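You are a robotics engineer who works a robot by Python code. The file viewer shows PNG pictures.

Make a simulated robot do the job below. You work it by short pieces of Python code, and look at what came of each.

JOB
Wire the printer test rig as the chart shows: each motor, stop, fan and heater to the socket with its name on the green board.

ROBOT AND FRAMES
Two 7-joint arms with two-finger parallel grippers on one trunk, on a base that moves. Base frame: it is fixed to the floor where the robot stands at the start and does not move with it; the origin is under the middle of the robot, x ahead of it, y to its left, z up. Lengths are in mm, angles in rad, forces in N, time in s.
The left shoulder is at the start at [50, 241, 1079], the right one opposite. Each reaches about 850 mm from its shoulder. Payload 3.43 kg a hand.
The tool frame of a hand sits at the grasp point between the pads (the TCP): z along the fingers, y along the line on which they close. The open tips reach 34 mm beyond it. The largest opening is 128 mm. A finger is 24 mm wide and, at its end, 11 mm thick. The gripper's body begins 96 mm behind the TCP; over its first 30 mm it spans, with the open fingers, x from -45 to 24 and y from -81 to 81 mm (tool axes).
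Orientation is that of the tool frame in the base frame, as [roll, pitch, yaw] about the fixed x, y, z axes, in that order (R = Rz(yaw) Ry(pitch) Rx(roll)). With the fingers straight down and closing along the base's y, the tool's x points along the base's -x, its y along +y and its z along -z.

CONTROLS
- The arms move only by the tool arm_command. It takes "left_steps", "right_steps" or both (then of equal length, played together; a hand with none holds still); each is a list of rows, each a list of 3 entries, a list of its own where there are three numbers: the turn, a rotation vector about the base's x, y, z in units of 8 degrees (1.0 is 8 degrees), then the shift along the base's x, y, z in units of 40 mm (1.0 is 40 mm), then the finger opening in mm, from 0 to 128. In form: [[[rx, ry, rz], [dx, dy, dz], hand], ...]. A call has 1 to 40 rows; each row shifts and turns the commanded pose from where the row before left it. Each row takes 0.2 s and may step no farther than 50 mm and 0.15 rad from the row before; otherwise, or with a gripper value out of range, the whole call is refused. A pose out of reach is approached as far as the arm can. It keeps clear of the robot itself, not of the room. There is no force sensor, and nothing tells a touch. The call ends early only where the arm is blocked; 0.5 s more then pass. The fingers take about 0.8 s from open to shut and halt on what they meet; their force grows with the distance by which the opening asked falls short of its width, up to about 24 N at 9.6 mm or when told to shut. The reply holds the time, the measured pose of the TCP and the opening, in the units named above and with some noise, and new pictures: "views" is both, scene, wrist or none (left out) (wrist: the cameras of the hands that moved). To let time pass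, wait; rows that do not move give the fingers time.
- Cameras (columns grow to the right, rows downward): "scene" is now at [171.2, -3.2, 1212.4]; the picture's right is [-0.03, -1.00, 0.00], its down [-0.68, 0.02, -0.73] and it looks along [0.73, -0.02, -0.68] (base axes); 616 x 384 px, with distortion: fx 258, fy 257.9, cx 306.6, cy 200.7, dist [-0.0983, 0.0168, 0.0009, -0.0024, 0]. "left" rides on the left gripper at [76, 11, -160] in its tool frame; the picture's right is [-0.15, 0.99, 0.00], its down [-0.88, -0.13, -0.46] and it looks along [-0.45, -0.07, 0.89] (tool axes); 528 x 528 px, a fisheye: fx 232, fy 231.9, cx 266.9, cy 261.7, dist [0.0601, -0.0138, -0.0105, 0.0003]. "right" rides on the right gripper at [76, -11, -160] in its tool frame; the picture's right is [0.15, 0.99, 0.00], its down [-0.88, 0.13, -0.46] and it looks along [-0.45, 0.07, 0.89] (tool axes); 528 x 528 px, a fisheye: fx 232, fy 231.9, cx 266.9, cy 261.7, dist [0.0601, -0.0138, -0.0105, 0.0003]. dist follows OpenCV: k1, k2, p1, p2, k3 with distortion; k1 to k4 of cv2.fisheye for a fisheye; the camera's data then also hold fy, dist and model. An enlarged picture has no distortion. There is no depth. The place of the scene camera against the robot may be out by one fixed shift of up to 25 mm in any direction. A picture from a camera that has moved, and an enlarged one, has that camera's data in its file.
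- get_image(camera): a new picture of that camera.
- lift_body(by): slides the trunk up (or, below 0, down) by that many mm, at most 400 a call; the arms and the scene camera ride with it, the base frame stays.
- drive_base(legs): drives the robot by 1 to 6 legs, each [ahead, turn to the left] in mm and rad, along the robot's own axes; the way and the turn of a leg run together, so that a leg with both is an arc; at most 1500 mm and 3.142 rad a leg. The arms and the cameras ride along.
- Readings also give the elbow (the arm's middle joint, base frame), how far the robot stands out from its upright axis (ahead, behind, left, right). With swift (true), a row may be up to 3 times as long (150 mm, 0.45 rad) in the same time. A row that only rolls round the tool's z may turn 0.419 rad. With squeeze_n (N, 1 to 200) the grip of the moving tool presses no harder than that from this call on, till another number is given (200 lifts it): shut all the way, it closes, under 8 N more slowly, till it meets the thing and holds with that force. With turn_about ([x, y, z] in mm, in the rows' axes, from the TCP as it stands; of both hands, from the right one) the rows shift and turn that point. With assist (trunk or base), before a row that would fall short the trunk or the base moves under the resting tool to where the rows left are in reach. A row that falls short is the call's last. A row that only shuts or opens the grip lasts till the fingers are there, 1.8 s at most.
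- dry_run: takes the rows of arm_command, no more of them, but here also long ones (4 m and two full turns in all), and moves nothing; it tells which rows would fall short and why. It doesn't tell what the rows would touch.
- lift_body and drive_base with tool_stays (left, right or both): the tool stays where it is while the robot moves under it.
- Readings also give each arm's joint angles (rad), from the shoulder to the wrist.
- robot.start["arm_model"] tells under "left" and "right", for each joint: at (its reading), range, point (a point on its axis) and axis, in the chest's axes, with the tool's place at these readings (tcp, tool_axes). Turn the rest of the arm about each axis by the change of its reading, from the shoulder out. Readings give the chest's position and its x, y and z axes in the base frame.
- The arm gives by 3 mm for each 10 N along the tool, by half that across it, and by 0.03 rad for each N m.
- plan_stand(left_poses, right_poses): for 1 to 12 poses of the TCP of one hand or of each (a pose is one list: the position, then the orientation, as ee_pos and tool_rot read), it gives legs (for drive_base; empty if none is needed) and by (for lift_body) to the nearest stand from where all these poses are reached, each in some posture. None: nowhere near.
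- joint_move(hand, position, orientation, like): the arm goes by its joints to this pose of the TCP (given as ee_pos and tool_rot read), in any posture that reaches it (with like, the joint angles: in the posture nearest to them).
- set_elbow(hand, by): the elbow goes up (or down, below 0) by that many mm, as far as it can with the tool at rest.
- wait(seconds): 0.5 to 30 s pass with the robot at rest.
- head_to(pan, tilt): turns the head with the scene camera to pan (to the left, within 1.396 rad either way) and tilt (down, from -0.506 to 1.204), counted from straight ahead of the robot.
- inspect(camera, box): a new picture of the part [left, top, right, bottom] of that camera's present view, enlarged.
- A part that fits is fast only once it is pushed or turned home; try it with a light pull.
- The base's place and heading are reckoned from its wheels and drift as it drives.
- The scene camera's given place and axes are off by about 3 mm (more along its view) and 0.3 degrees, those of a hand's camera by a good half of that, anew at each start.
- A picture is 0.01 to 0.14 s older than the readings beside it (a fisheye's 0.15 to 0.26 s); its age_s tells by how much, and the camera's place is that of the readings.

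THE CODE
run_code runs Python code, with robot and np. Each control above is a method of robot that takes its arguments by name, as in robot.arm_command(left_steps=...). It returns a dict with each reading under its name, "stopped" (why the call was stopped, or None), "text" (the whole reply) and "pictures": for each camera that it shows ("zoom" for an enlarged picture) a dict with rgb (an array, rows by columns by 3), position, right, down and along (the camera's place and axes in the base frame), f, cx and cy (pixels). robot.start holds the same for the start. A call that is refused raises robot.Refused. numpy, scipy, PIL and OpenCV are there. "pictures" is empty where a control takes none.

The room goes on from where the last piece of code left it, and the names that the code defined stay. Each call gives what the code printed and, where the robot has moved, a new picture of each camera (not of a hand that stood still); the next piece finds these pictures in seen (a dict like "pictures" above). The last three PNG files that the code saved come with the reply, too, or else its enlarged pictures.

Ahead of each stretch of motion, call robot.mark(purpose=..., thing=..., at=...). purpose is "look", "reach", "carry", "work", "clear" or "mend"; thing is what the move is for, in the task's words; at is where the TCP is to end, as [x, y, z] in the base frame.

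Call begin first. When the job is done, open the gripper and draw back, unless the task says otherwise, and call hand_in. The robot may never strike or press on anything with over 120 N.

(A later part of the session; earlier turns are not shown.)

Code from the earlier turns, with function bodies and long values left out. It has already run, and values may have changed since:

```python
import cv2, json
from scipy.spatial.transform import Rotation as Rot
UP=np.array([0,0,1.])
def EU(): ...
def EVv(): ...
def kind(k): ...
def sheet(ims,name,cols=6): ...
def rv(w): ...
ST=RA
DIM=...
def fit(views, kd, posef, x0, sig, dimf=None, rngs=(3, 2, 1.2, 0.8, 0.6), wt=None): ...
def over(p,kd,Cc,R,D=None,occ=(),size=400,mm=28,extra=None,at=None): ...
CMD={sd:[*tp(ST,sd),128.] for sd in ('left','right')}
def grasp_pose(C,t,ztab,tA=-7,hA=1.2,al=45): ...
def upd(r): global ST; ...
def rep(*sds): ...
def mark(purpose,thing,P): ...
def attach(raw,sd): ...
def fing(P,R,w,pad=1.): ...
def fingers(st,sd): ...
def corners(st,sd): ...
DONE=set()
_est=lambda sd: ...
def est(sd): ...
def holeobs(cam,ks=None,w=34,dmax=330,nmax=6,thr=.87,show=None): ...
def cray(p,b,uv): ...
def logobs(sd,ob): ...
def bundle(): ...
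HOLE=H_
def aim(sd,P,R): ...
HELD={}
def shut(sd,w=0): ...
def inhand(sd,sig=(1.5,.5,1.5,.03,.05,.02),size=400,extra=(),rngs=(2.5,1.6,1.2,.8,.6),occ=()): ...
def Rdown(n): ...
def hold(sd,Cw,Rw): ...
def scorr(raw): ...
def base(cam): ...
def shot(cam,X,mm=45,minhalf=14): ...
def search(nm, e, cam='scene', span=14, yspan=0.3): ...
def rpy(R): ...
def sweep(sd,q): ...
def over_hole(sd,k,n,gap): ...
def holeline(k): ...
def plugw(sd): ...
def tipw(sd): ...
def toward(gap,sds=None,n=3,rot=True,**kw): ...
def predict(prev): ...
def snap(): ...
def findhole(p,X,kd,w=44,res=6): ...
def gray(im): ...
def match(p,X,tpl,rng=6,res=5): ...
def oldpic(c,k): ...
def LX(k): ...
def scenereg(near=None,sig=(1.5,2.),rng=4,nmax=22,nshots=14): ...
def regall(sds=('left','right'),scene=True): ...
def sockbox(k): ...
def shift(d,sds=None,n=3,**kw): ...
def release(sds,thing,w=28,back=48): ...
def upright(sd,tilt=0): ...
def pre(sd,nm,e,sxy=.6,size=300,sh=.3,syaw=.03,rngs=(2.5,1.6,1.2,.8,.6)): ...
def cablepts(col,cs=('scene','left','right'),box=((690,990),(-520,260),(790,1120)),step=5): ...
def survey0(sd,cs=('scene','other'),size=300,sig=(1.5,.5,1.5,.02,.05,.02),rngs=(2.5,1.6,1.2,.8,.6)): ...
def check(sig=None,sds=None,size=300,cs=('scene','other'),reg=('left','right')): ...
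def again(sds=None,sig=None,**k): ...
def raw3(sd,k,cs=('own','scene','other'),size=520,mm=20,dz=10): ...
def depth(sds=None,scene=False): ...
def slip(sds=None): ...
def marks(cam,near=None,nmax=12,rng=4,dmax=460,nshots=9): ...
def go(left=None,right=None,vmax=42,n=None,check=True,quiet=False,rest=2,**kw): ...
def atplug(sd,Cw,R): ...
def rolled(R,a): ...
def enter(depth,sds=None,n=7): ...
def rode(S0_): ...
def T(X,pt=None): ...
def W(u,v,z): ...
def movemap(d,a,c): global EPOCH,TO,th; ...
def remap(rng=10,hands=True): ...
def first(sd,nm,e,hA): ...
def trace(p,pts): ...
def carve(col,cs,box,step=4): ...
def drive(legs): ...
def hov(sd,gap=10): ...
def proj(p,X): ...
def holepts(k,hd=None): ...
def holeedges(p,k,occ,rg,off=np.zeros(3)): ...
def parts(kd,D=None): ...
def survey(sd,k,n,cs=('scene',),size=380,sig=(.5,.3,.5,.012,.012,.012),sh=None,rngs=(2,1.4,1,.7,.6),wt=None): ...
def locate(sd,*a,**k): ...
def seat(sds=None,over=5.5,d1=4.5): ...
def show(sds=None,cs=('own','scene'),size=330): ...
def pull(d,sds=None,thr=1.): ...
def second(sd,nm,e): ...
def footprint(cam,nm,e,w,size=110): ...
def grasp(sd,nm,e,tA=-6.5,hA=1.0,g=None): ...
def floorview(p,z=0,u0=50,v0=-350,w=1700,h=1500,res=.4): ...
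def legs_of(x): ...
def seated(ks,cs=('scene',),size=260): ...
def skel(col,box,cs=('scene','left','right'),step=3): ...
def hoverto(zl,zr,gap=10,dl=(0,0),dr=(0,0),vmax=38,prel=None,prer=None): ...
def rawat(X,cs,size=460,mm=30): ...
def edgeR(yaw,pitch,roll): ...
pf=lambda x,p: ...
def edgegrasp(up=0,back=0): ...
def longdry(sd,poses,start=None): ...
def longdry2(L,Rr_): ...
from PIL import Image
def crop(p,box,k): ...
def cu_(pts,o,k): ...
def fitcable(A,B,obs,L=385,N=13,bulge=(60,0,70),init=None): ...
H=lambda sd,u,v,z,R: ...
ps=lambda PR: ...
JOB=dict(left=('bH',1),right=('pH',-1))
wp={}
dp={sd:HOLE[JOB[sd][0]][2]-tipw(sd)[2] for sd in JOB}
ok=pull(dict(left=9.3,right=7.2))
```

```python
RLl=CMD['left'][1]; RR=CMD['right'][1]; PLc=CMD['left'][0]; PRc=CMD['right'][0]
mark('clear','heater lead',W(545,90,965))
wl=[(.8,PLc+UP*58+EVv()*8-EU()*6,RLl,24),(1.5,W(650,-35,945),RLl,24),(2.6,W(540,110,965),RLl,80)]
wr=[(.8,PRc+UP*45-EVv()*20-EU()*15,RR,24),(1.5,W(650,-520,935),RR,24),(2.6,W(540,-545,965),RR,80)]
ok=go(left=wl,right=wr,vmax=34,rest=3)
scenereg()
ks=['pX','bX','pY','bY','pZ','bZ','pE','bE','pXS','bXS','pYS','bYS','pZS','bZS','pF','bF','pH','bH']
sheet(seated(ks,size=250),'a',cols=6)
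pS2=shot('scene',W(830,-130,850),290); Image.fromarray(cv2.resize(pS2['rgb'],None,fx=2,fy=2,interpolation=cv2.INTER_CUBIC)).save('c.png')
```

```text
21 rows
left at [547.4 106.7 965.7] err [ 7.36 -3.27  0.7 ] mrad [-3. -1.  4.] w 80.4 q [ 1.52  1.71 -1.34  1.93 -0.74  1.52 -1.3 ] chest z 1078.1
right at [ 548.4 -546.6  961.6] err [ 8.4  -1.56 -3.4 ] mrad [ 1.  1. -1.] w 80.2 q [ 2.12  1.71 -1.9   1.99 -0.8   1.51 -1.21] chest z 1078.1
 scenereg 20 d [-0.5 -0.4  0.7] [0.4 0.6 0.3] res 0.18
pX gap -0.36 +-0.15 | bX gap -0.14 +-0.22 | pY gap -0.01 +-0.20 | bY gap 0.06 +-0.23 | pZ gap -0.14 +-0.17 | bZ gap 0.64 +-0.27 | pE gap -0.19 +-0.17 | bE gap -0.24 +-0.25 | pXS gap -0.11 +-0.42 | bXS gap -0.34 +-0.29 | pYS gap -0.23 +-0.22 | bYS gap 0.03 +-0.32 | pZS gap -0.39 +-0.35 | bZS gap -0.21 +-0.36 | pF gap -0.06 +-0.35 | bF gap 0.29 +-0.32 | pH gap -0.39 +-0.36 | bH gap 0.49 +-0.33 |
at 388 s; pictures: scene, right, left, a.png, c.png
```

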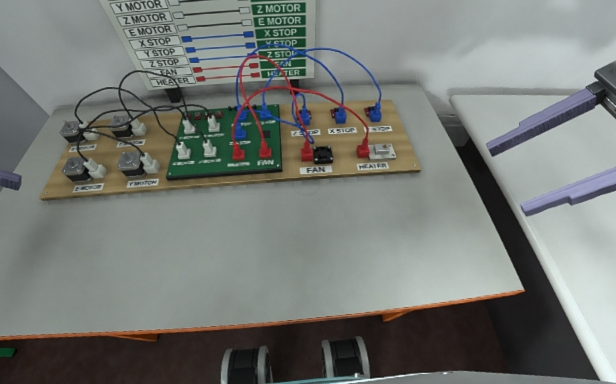

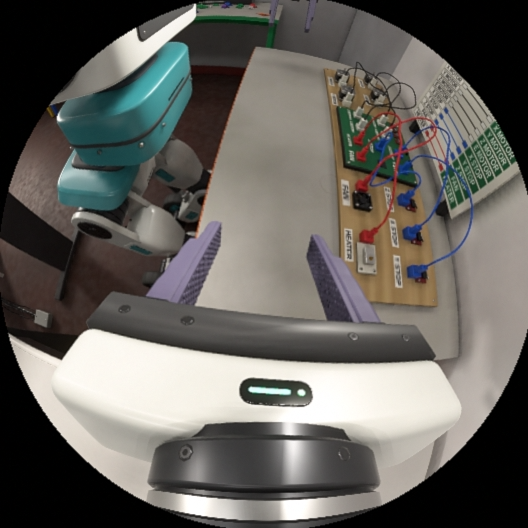

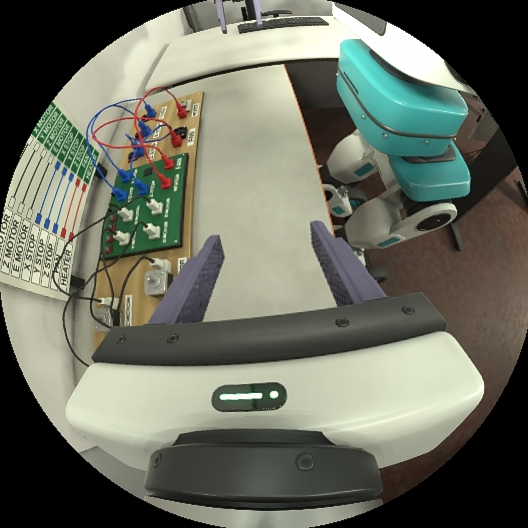

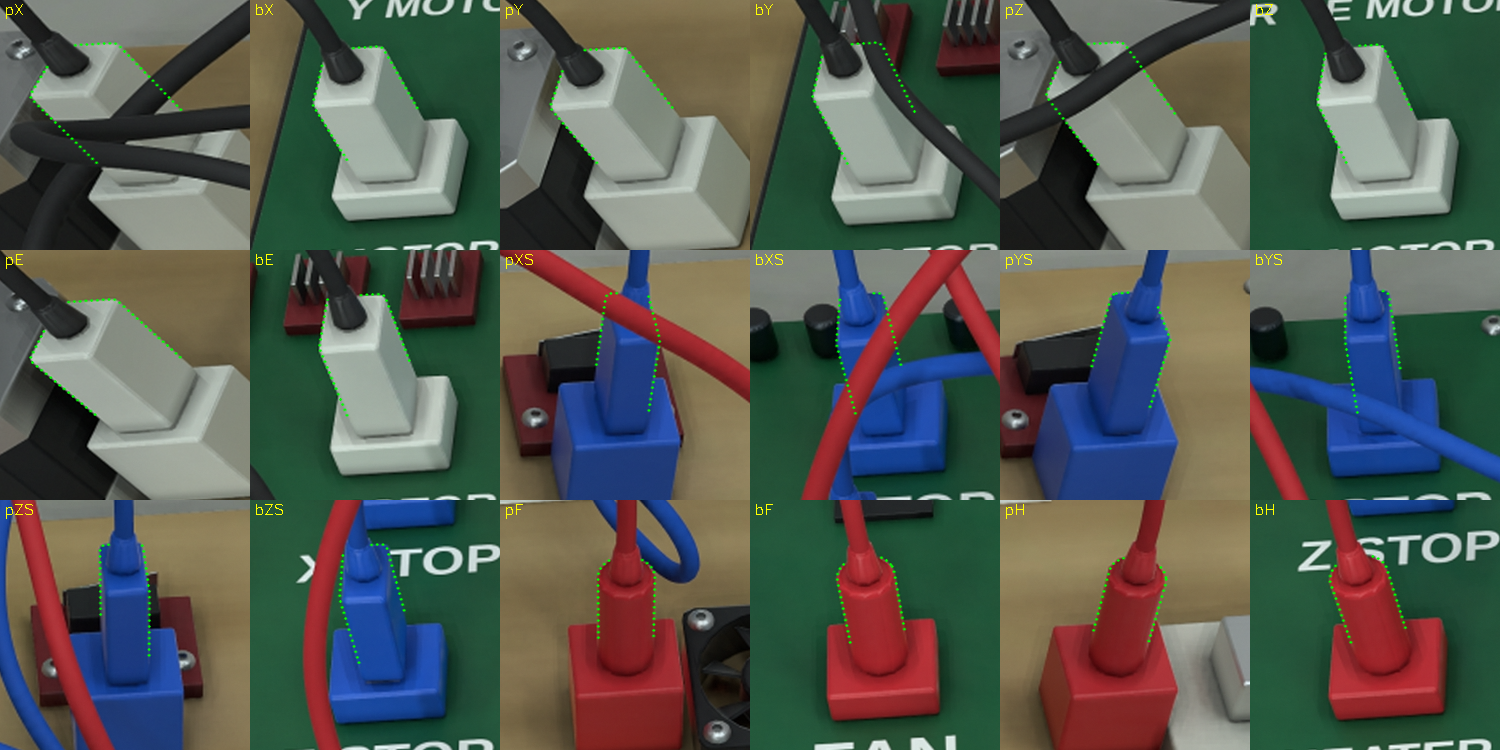

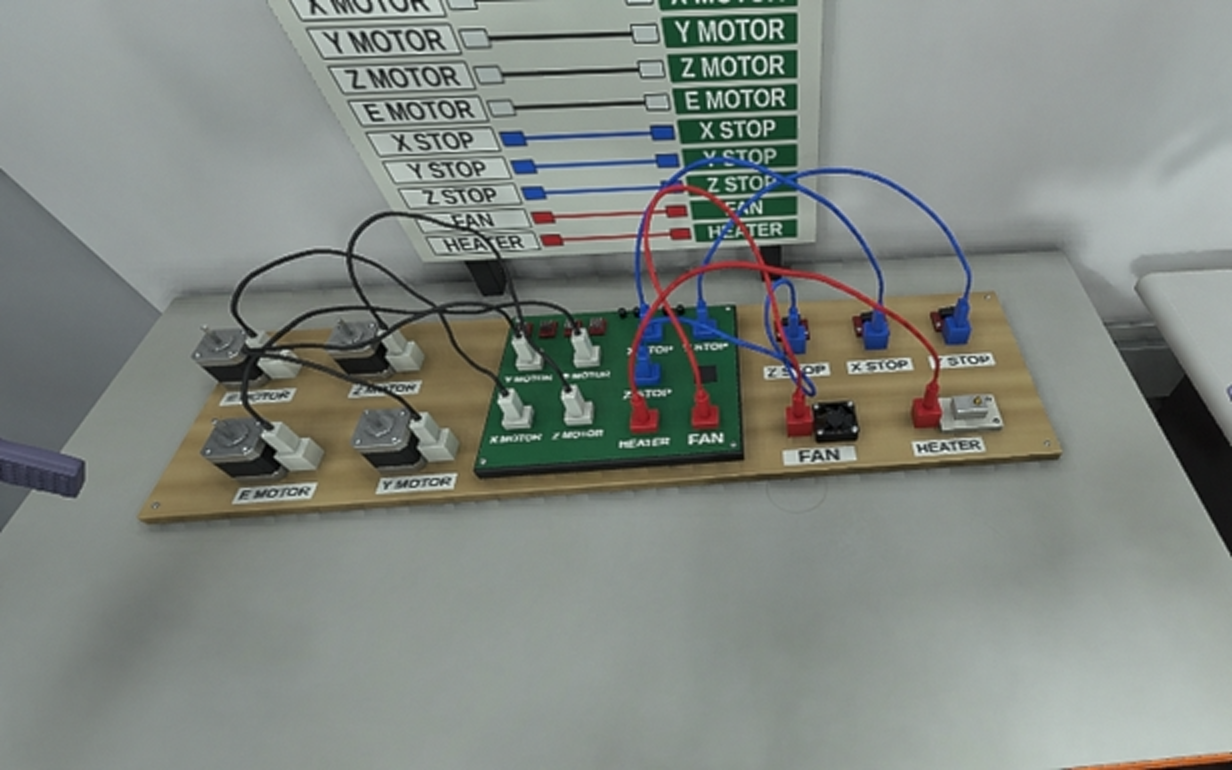

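```python
locate('left'); locate('right')
ims=[]
for k in ['bZ','bX','bZS','bH']:
    ims+=rawat(HOLE[k]+UP*5,['scene','left','right'],size=380,mm=17)
sheet(ims[:6],'a',cols=3); sheet(ims[6:],'b',cols=3)
_=seated(['bZ','bX','bE','bY','bZS','bXS','bH','bF'],cs=('scene','left'))
_=seated(['bZ','bZS','bH','bF','pH','pF','pZS','pXS','pYS'],cs=('scene','left','right'))
```

```text
locate left 0 d [0. 0. 0.] [0. 0. 0.] sd 0.8 res None vs cmd [ 7.25 -3.19  1.11]
 locate right 2 d [ 0.2 -1.4 -0.3] [-2.  0. -1.] sd 0.74 res 0.04 vs cmd [ 8.49 -3.29 -4.06]
bZ gap 1.20 +-0.12 | bX gap 0.37 +-0.16 | bE gap 0.31 +-0.22 | bY gap 0.98 +-0.14 | bZS gap -0.05 +-0.27 | bXS gap 0.95 +-0.14 | bH gap 1.21 +-0.19 | bF gap 0.87 +-0.19 | 
bZ gap 0.52 +-0.11 | bZS gap 0.38 +-0.16 | bH gap 1.10 +-0.18 | bF gap 0.64 +-0.18 | pH gap 0.41 +-0.17 | pF gap 0.16 +-0.21 | pZS gap -0.18 +-0.13 | pXS gap 0.19 +-0.13 | pYS gap 0.30 +-0.11 |
at 388 s; pictures: a.png, b.png
```

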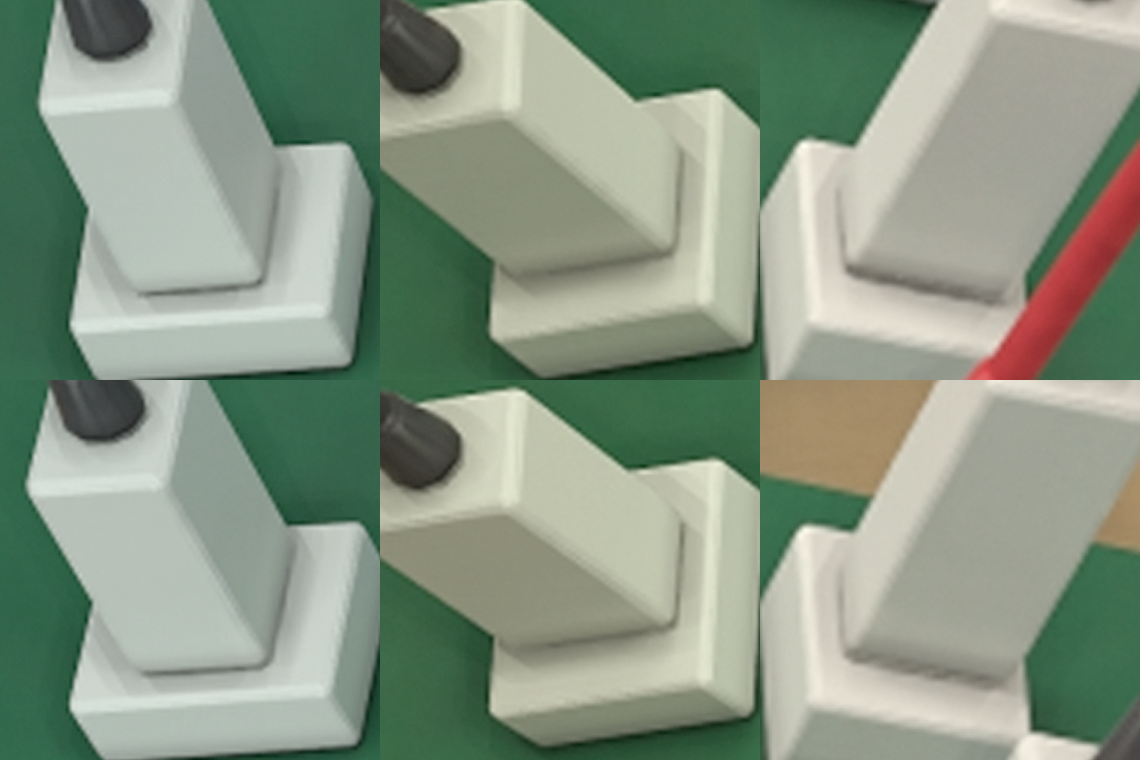

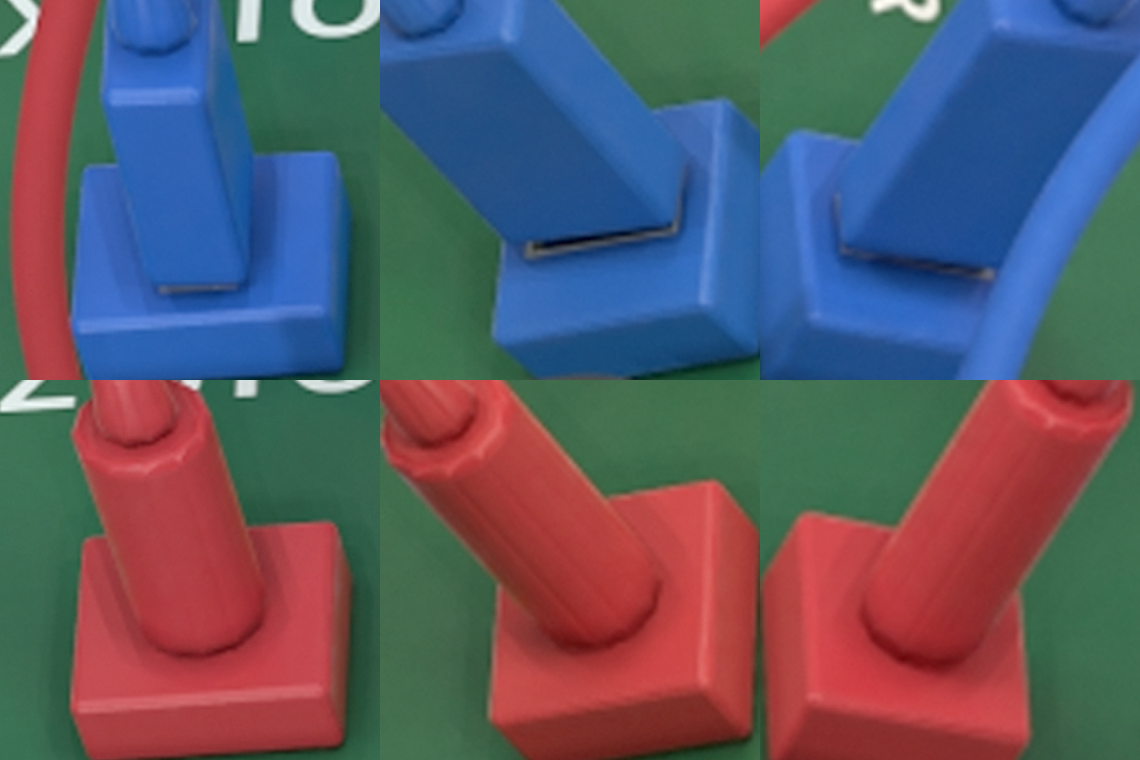

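```python
for nm,kk in(('a',['bZS','bXS','bYS']),('b',['pZS','pXS','pYS'])):
    ims=[]
    for c in ['scene','left','right']:
        for k in kk:
            X=HOLE[k]+UP*11; p=shot(c,X,26,minhalf=10); oc=[]
            raw=over(p,'B',HOLE[k]+UP*12,Rdown(1),occ=oc,size=400,mm=21,at=X); cv2.putText(raw,k+' '+c,(4,14),0,.5,(255,255,0)); ims.append(raw)
    sheet(ims,nm,cols=3)
```

```text
at 388 s; pictures: a.png, b.png
```

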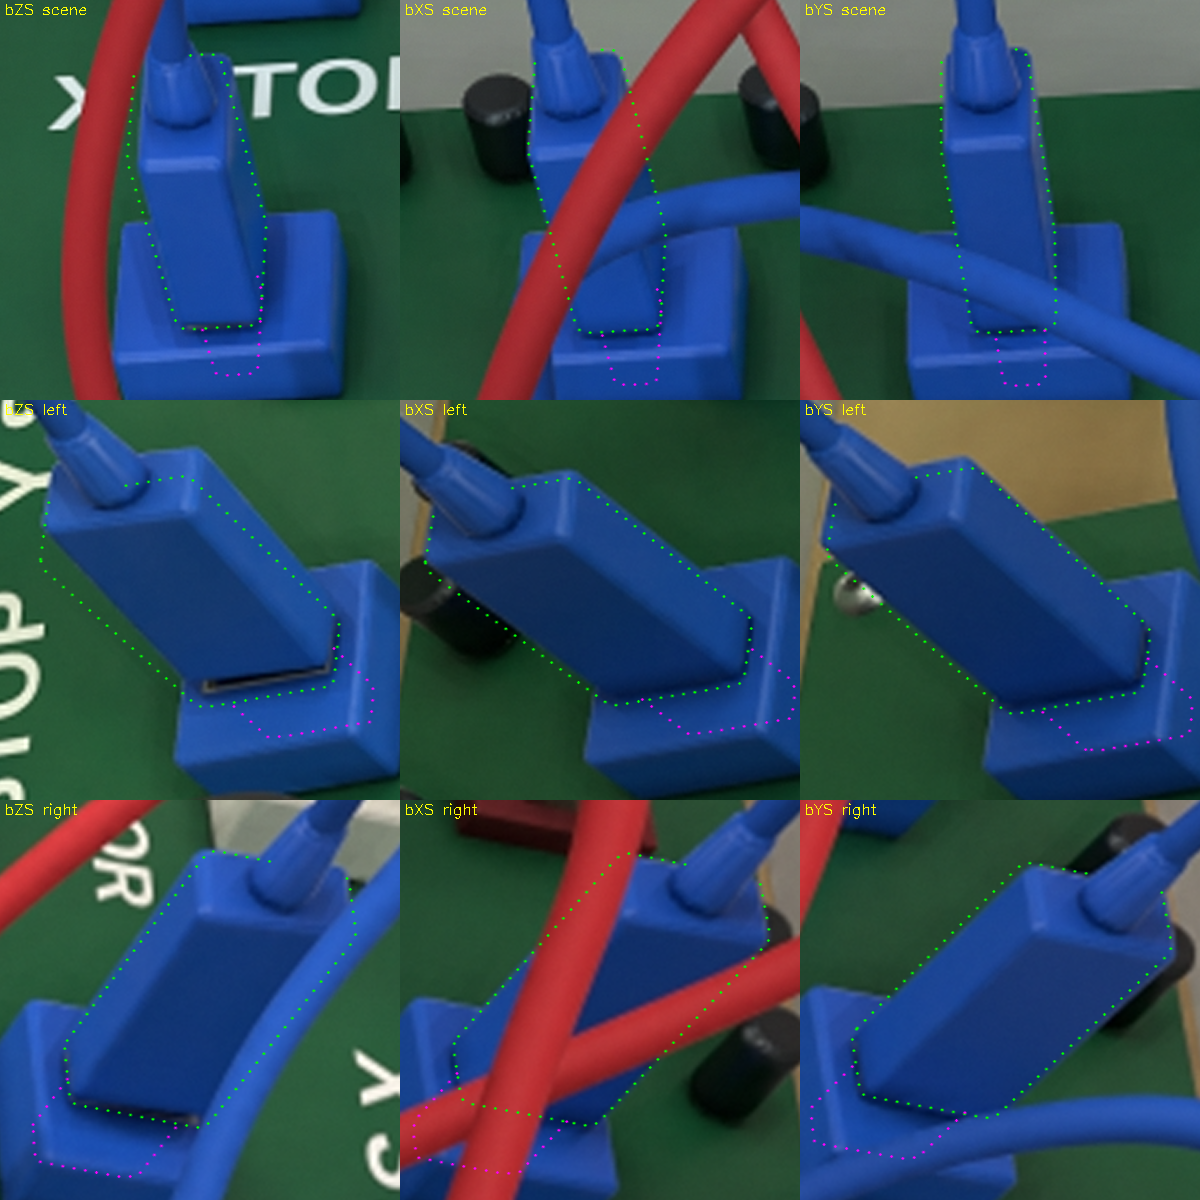

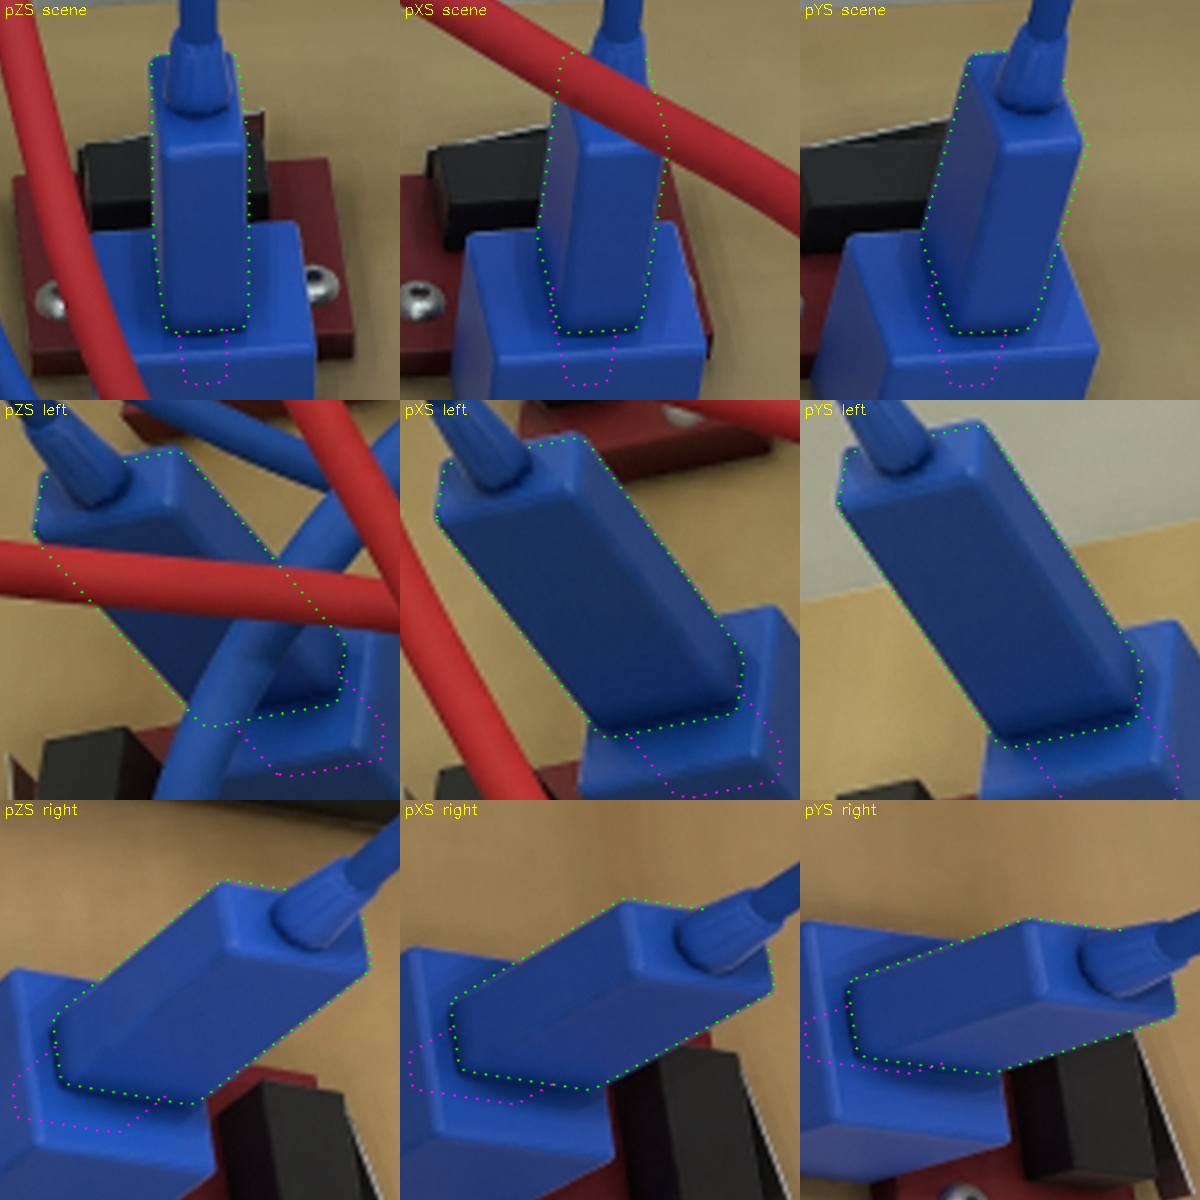

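```python
for nm,kk in(('a',['bX','bY','bZ','bE','bH','bF']),('b',['pX','pY','pZ','pE','pH','pF'])):
    ims=[]
    for c in ['left','right']:
        for k in kk:
            X=HOLE[k]+UP*11; p=shot(c,X,26,minhalf=10)
            raw=over(p,kind(k),HOLE[k]+UP*12,Rdown(1),occ=[],size=300,mm=22,at=X); cv2.putText(raw,k+' '+c,(4,14),0,.5,(255,255,0)); ims.append(raw)
    sheet(ims,nm,cols=4)
```

```text
at 388 s; pictures: a.png, b.png
```

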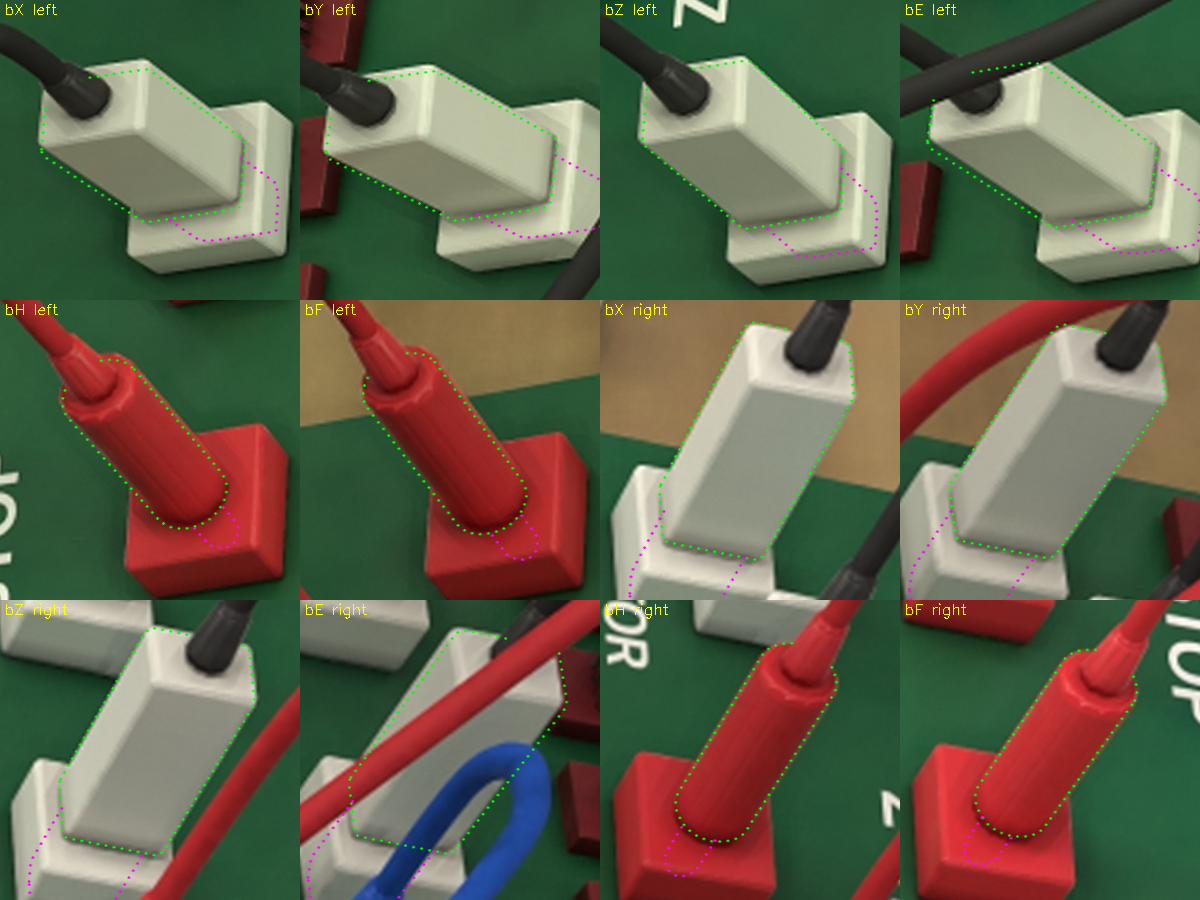

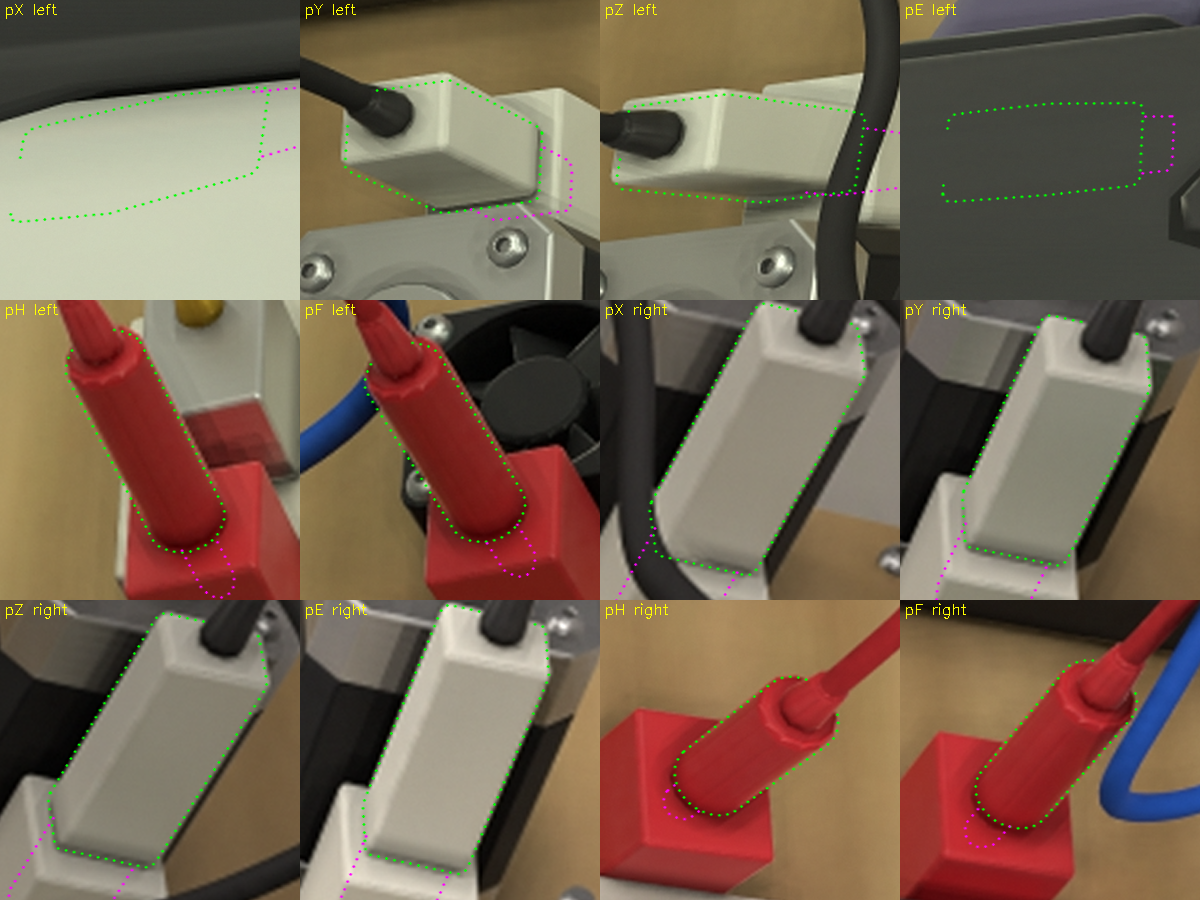

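```python
def fit6(k,cs=('scene','left','right'),off=None,x0=None,sig=(1.5,1.5,3,.06,.06,.03),rngs=(3,2,1.2,.8,.6)):
    kd=kind(k); C0=HOLE[k]+UP*12; R0=Rdown(1); off=off or {}
    oc=fingers(ST,'left')+fingers(ST,'right')+[np.array([HOLE[k]+a*14*EU()+b*14*EVv()+c*UP for a in(-1,1) for b in(-1,1) for c in(.3,-18)])]
    B_=np.array([EU(),EVv(),UP]).T
    vs=[(shot(c,C0,28),oc) for c in cs]; pf=lambda x,p:(C0+B_@x[:3]+off.get(p['cam'],0),rv(B_@x[3:6])@R0)
    x,s_,rms=fit(vs,kd,pf,np.zeros(6) if x0 is None else x0,sig,rngs=rngs)
    print(k,'centre',x[:3].round(2),'tilt',np.degrees(x[3:]).round(1),'sd',s_[:3].round(2),'rms',round(rms,2))
    return x,(C0+B_@x[:3],rv(B_@x[3:6])@R0),[over(p,kd,*pf(x,p),occ=oc,size=380,mm=21) for p,_ in vs]
off={'left':-EVv()*.65+UP*.25}
for k in ['bXS','bYS','bH','bZ']: fit6(k,off=off)
x,PZ,ims=fit6('bZS',off=off,x0=np.array([-.8,-.7,1.8,.04,-.04,0])); sheet(ims,'a')
```

```text
bXS centre [-0.24 -0.03  0.11] tilt [-0.7 -0.3  0.5] sd [0.07 0.06 0.11] rms 0.1
bYS centre [ 0.33 -0.26  0.13] tilt [ 0.8  1.2 -0.9] sd [0.06 0.05 0.09] rms 0.11
bH centre [-0.18 -0.09  0.47] tilt [-0.8  0.8 -0.3] sd [0.07 0.08 0.12] rms 0.12
bZ centre [0.21 0.13 0.37] tilt [-1.4  0.1  0.3] sd [0.05 0.05 0.09] rms 0.1
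bZS centre [-1.33 -1.03  1.72] tilt [ 2.4 -3.5  0.1] sd [0.05 0.05 0.07] rms 0.09
at 388 s; pictures: a.png
```

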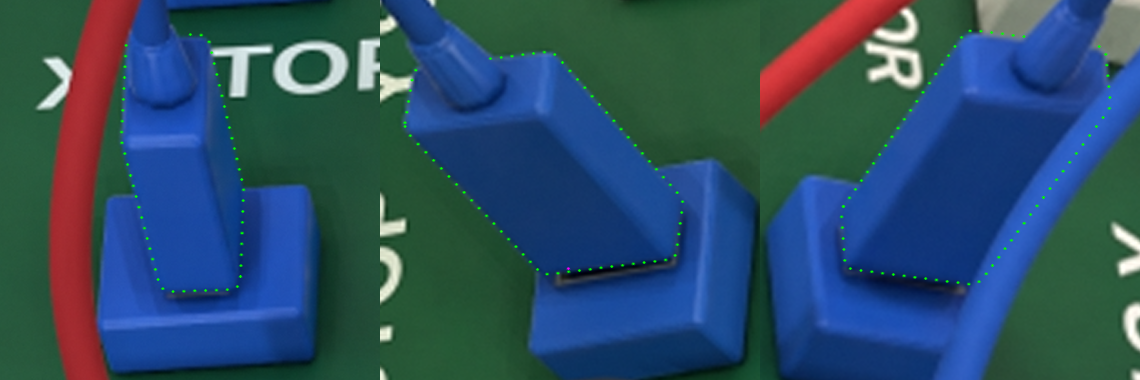

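```python
JOB=dict(left=('bZS',1))
Pn,Rn=grasp_pose(np.array([0,0,DIM['B']['H']/2]),np.array([1.,0,0]),0,-6.5,-.3)
Cin=Rn.T@(np.array([0,0,DIM['B']['H']/2])-Pn); Rin=Rn.T; print(Cin)
HELD['left']=dict(kd='B',C=Cin.copy(),R=Rin.copy(),C0=Cin.copy(),R0=Rin.copy())
Cg=HOLE['bZS']+UP*(12+1.7)-EU()*.6-EVv()*1.0; Rg=rv(EU()*np.radians(2.4))@Rdown(1)
Pg,RG=hold('left',Cg,Rg); print(T(Pg).round(1))
Pa,Ra=aim('left',Pg,RG); zt=RG[:,2]
wl=[(1,W(660,-20,958),Ra,40),(1.9,Pa-zt*62+UP*58-EU()*22,Ra,29),(2.6,Pa-zt*44+UP*10,Ra,29),(3.0,Pa-zt*24,Ra,29)]
mark('mend','Z stop lead',Pg)
ok=go(left=wl,vmax=34)
if ok:
    regall(); x,PZ,ims=fit6('bZS',x0=x); sheet(ims,'a')
    print('hand vs wanted',T(est('left')[0]-(Pg-zt*24)).round(2))
    pS3=shot('scene',W(818,-100,830),80); Image.fromarray(pS3['rgb']).save('b.png')
```

```text
[ 4.01  0.   35.2 ]
[ 817.5 -127.6  820.1]
23 rows
left at [ 817.7 -111.6  838.2] err [ 7.45 -3.46  1.49] mrad [-10.   0.   3.] w 29.3 q [ 1.39  0.59 -1.46  1.07 -1.    1.21 -1.26] chest z 1080.5
 locate left 11 d [-0.1  0.  -0.2] [ 0.  1. -2.] sd 0.16 res 0.1 vs cmd [ 6.25 -3.45  0.56]
 locate right 2 d [ 0.  -1.1 -0.4] [-1.  0. -1.] sd 0.73 res 0.04 vs cmd [ 8.48 -3.19 -4.31]
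 scenereg 21 d [-0.6 -0.6  0.7] [0.5 0.5 0.6] res 0.21
bZS centre [-1.2  -0.82  1.41] tilt [ 3.2 -3.5 -0.8] sd [0.07 0.05 0.08] rms 0.09
hand vs wanted [-1.   -0.26 -0.55]
at 392 s; pictures: scene, left, a.png, b.png
```

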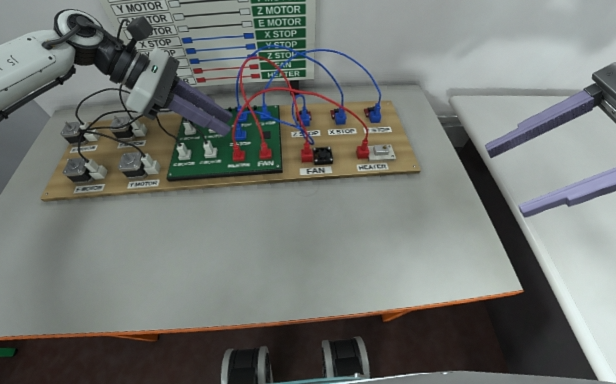

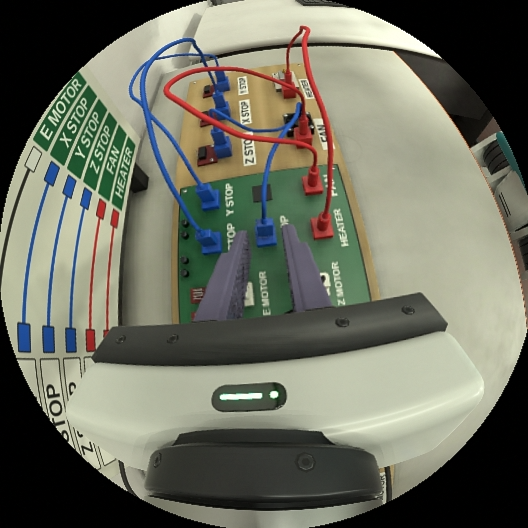

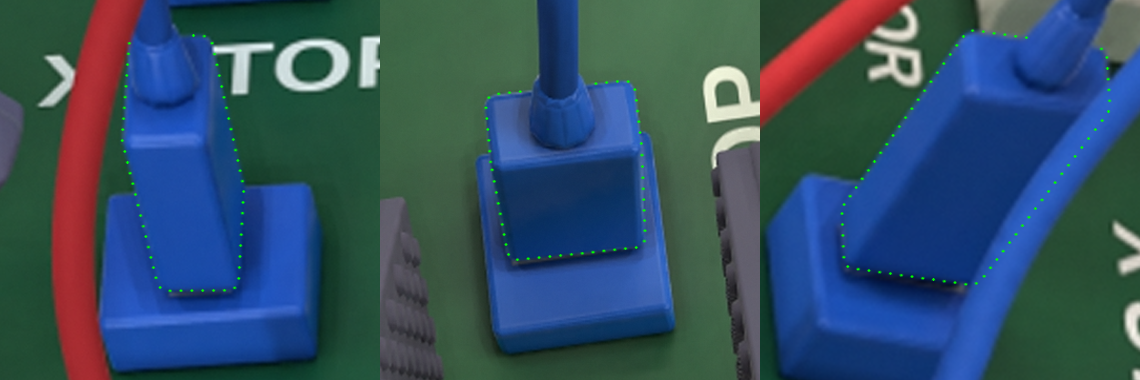

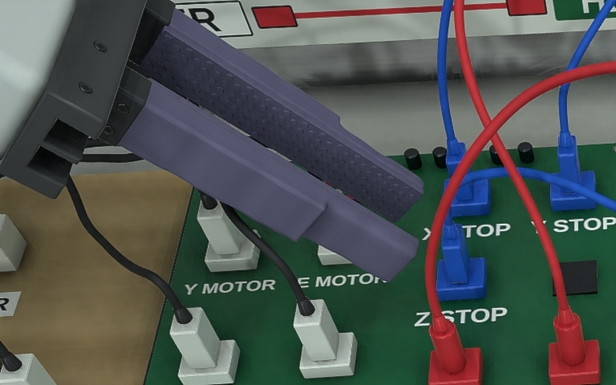

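```python
Cg=HOLE['bZS']+UP*(12+1.5)-EU()*.4-EVv()*.9; Rg=rv(EU()*np.radians(2.8))@Rdown(1)
Pg,RG=hold('left',Cg,Rg); Pa,Ra=aim('left',Pg,RG)
mark('mend','Z stop lead',Pg)
ok=go(left=[(1,Pa,Ra,29)],n=4,quiet=True,rest=1)
if ok:
    shut('left'); upd(robot.arm_command(left_steps=[[[0,0,0],[0,0,0],0]]))
    print(ST['left_gripper_width'],CMD['left'][2]); DONE.add('bZS')
    regall(); x,PZ,ims=fit6('bZS',x0=np.array([-.4,-.9,1.5,.045,0,0]),rngs=(2,1.2,.8,.6)); sheet(ims,'a')
    P,R=est('left'); h=HELD['left']; h['C']=R.T@(PZ[0]-P); h['R']=R.T@PZ[1]
    print('in hand',(h['R0'].T@(h['C']-h['C0'])).round(2),np.degrees(Rot.from_matrix(h['R0'].T@h['R']).as_rotvec()).round(1),'tip',T(tipw('left')-HOLE['bZS']).round(2))
```

```text
15.1 0.0
 locate left 10 d [ 0.1  0.5 -0.5] [-1.  1.  0.] sd 0.16 res 0.15 vs cmd [ 5.99 -2.99 -0.14]
 locate right 2 d [ 0.  -1.1 -0.3] [-1.  0. -1.] sd 0.73 res 0.04 vs cmd [ 8.45 -3.15 -4.29]
 scenereg 22 d [-0.6 -0.5  0.7] [0.5 0.6 0.6] res 0.19
bZS centre [-0.34 -0.77  1.38] tilt [ 3.6 -1.6 -0.8] sd [0.09 0.06 0.09] rms 0.09
in hand [-0.67 -0.17 -0.36] [ 0.7 -0.7 -1.1] tip [ 0.25  0.54 -7.47]
at 395 s; pictures: scene, left, a.png
```

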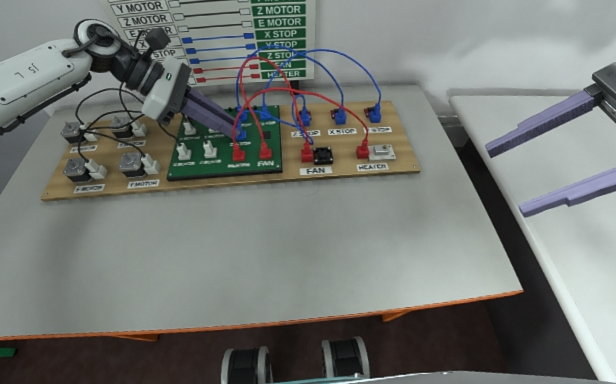

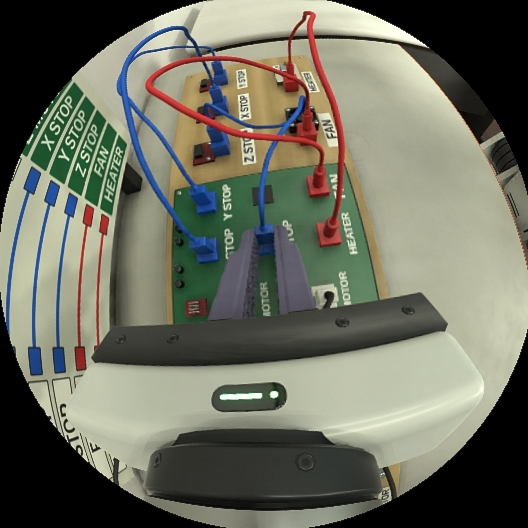

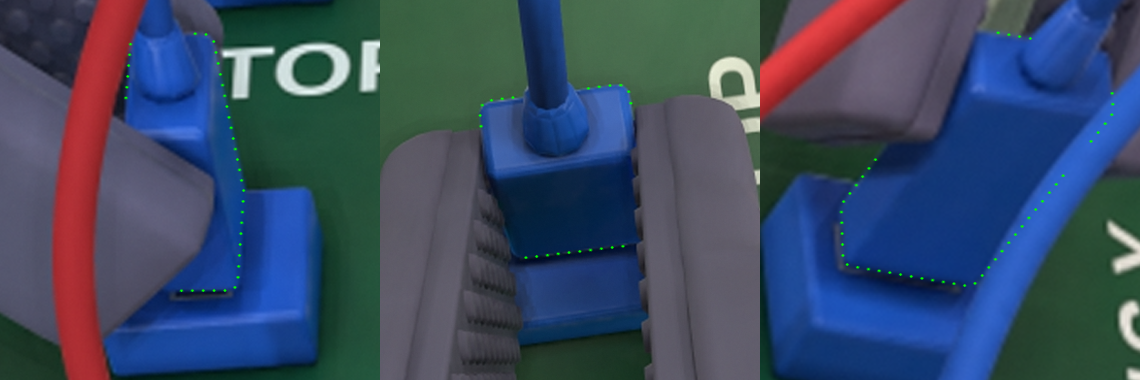

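```python
P,R=aim('left',*over_hole('left','bZS',1,-7.5))
mark('mend','Z stop lead',over_hole('left','bZS',1,-9)[0])
ok=go(left=[(1,P-UP*.6,R,0),(3,P-UP*(1.4+7.2),R,0)],n=8,quiet=True)
regall(); print('tip',T(tipw('left')-HOLE['bZS']).round(2))
x,PZ,ims=fit6('bZS',x0=np.zeros(6),rngs=(2,1.2,.8,.6)); sheet(ims+raw3('left','bZS',cs=('scene','own','other'),size=380,dz=6,mm=16),'a',cols=3); rep('left')
```

```text
locate left 11 d [-0.   1.   0.1] [-1.  1.  1.] sd 0.16 res 0.14 vs cmd [ 6.41 -2.41  6.57]
 locate right 2 d [-0.  -0.9 -0.3] [-1.  0. -1.] sd 0.72 res 0.05 vs cmd [ 8.27 -3.03 -4.67]
 scenereg 22 d [-0.6 -0.6  0.7] [0.7 0.4 0.5] res 0.23
tip [ 0.37  0.21 -9.14]
bZS centre [ 0.33  0.29 -0.38] tilt [-0.8  0.8  0.4] sd [0.14 0.12 0.14] rms 0.07
left at [ 818.5 -125.   817.5] err [ 6.55 -2.89  8.25] mrad [-15.  -4.   0.] w 15.1 q [ 1.32  0.56 -1.44  1.01 -0.97  1.18 -1.3 ] chest z 1079.5
at 397 s; pictures: scene, left, a.png
```

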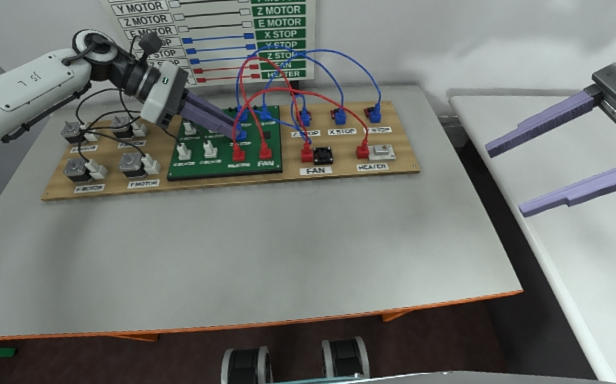

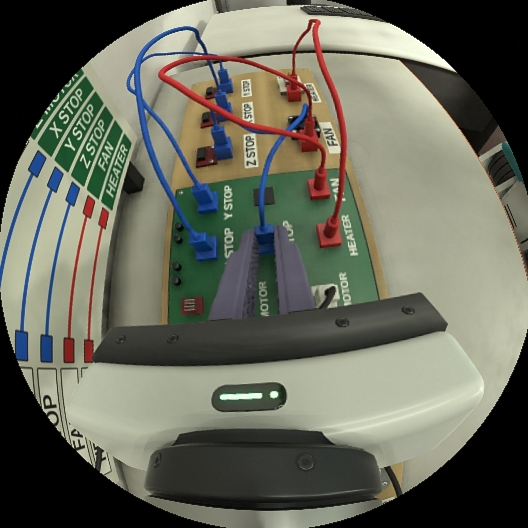

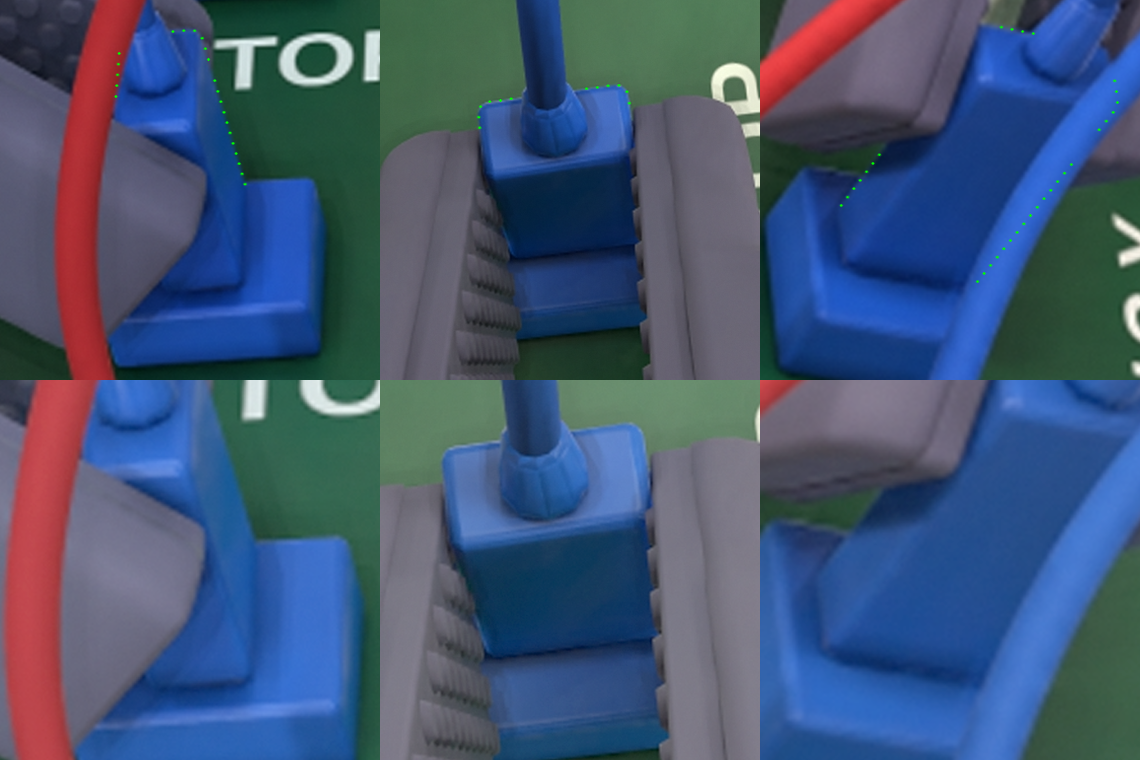

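```python
mark('work','Z stop lead',CMD['left'][0])
ok=pull(dict(left=8.4),['left']); print(ok)
if ok:
    print(release(['left'],'Z stop lead',w=28,back=56)); regall()
    x,PZ,ims=fit6('bZS',x0=np.zeros(6),rngs=(2,1.2,.8,.6)); sheet(ims,'a')
    pS3=shot('scene',W(818,-60,850),100); Image.fromarray(pS3['rgb']).save('b.png')
    pR=shot('right',W(820,-60,860),80); Image.fromarray(pR['rgb']).save('c.png')
```

```text
locate left 11 d [-0.1  1.  -0.8] [-1.  1.  0.] sd 0.16 res 0.17 vs cmd [ 6.28 -2.88 -1.43]
   left bZS tip-hole [ 0.36  0.28 -9.11] w 15.1
moved {'left': 0.03}
True
True
 locate left 9 d [ 0.1  1.8 -0.6] [1. 0. 1.] sd 0.24 res 0.13 vs cmd [ 4.95 -2.28  1.08]
 locate right 2 d [-0.4 -1.2 -0.6] [-2.  1. -1.] sd 0.77 res 0.04 vs cmd [ 8.43 -3.09 -4.47]
 scenereg 22 d [-0.5 -0.6  0.7] [0.6 0.7 0.6] res 0.19
bZS centre [ 0.4   0.24 -0.2 ] tilt [-0.3 -0.3  0.6] sd [0.07 0.08 0.1 ] rms 0.08
at 400 s; pictures: scene, left, a.png, b.png, c.png
```

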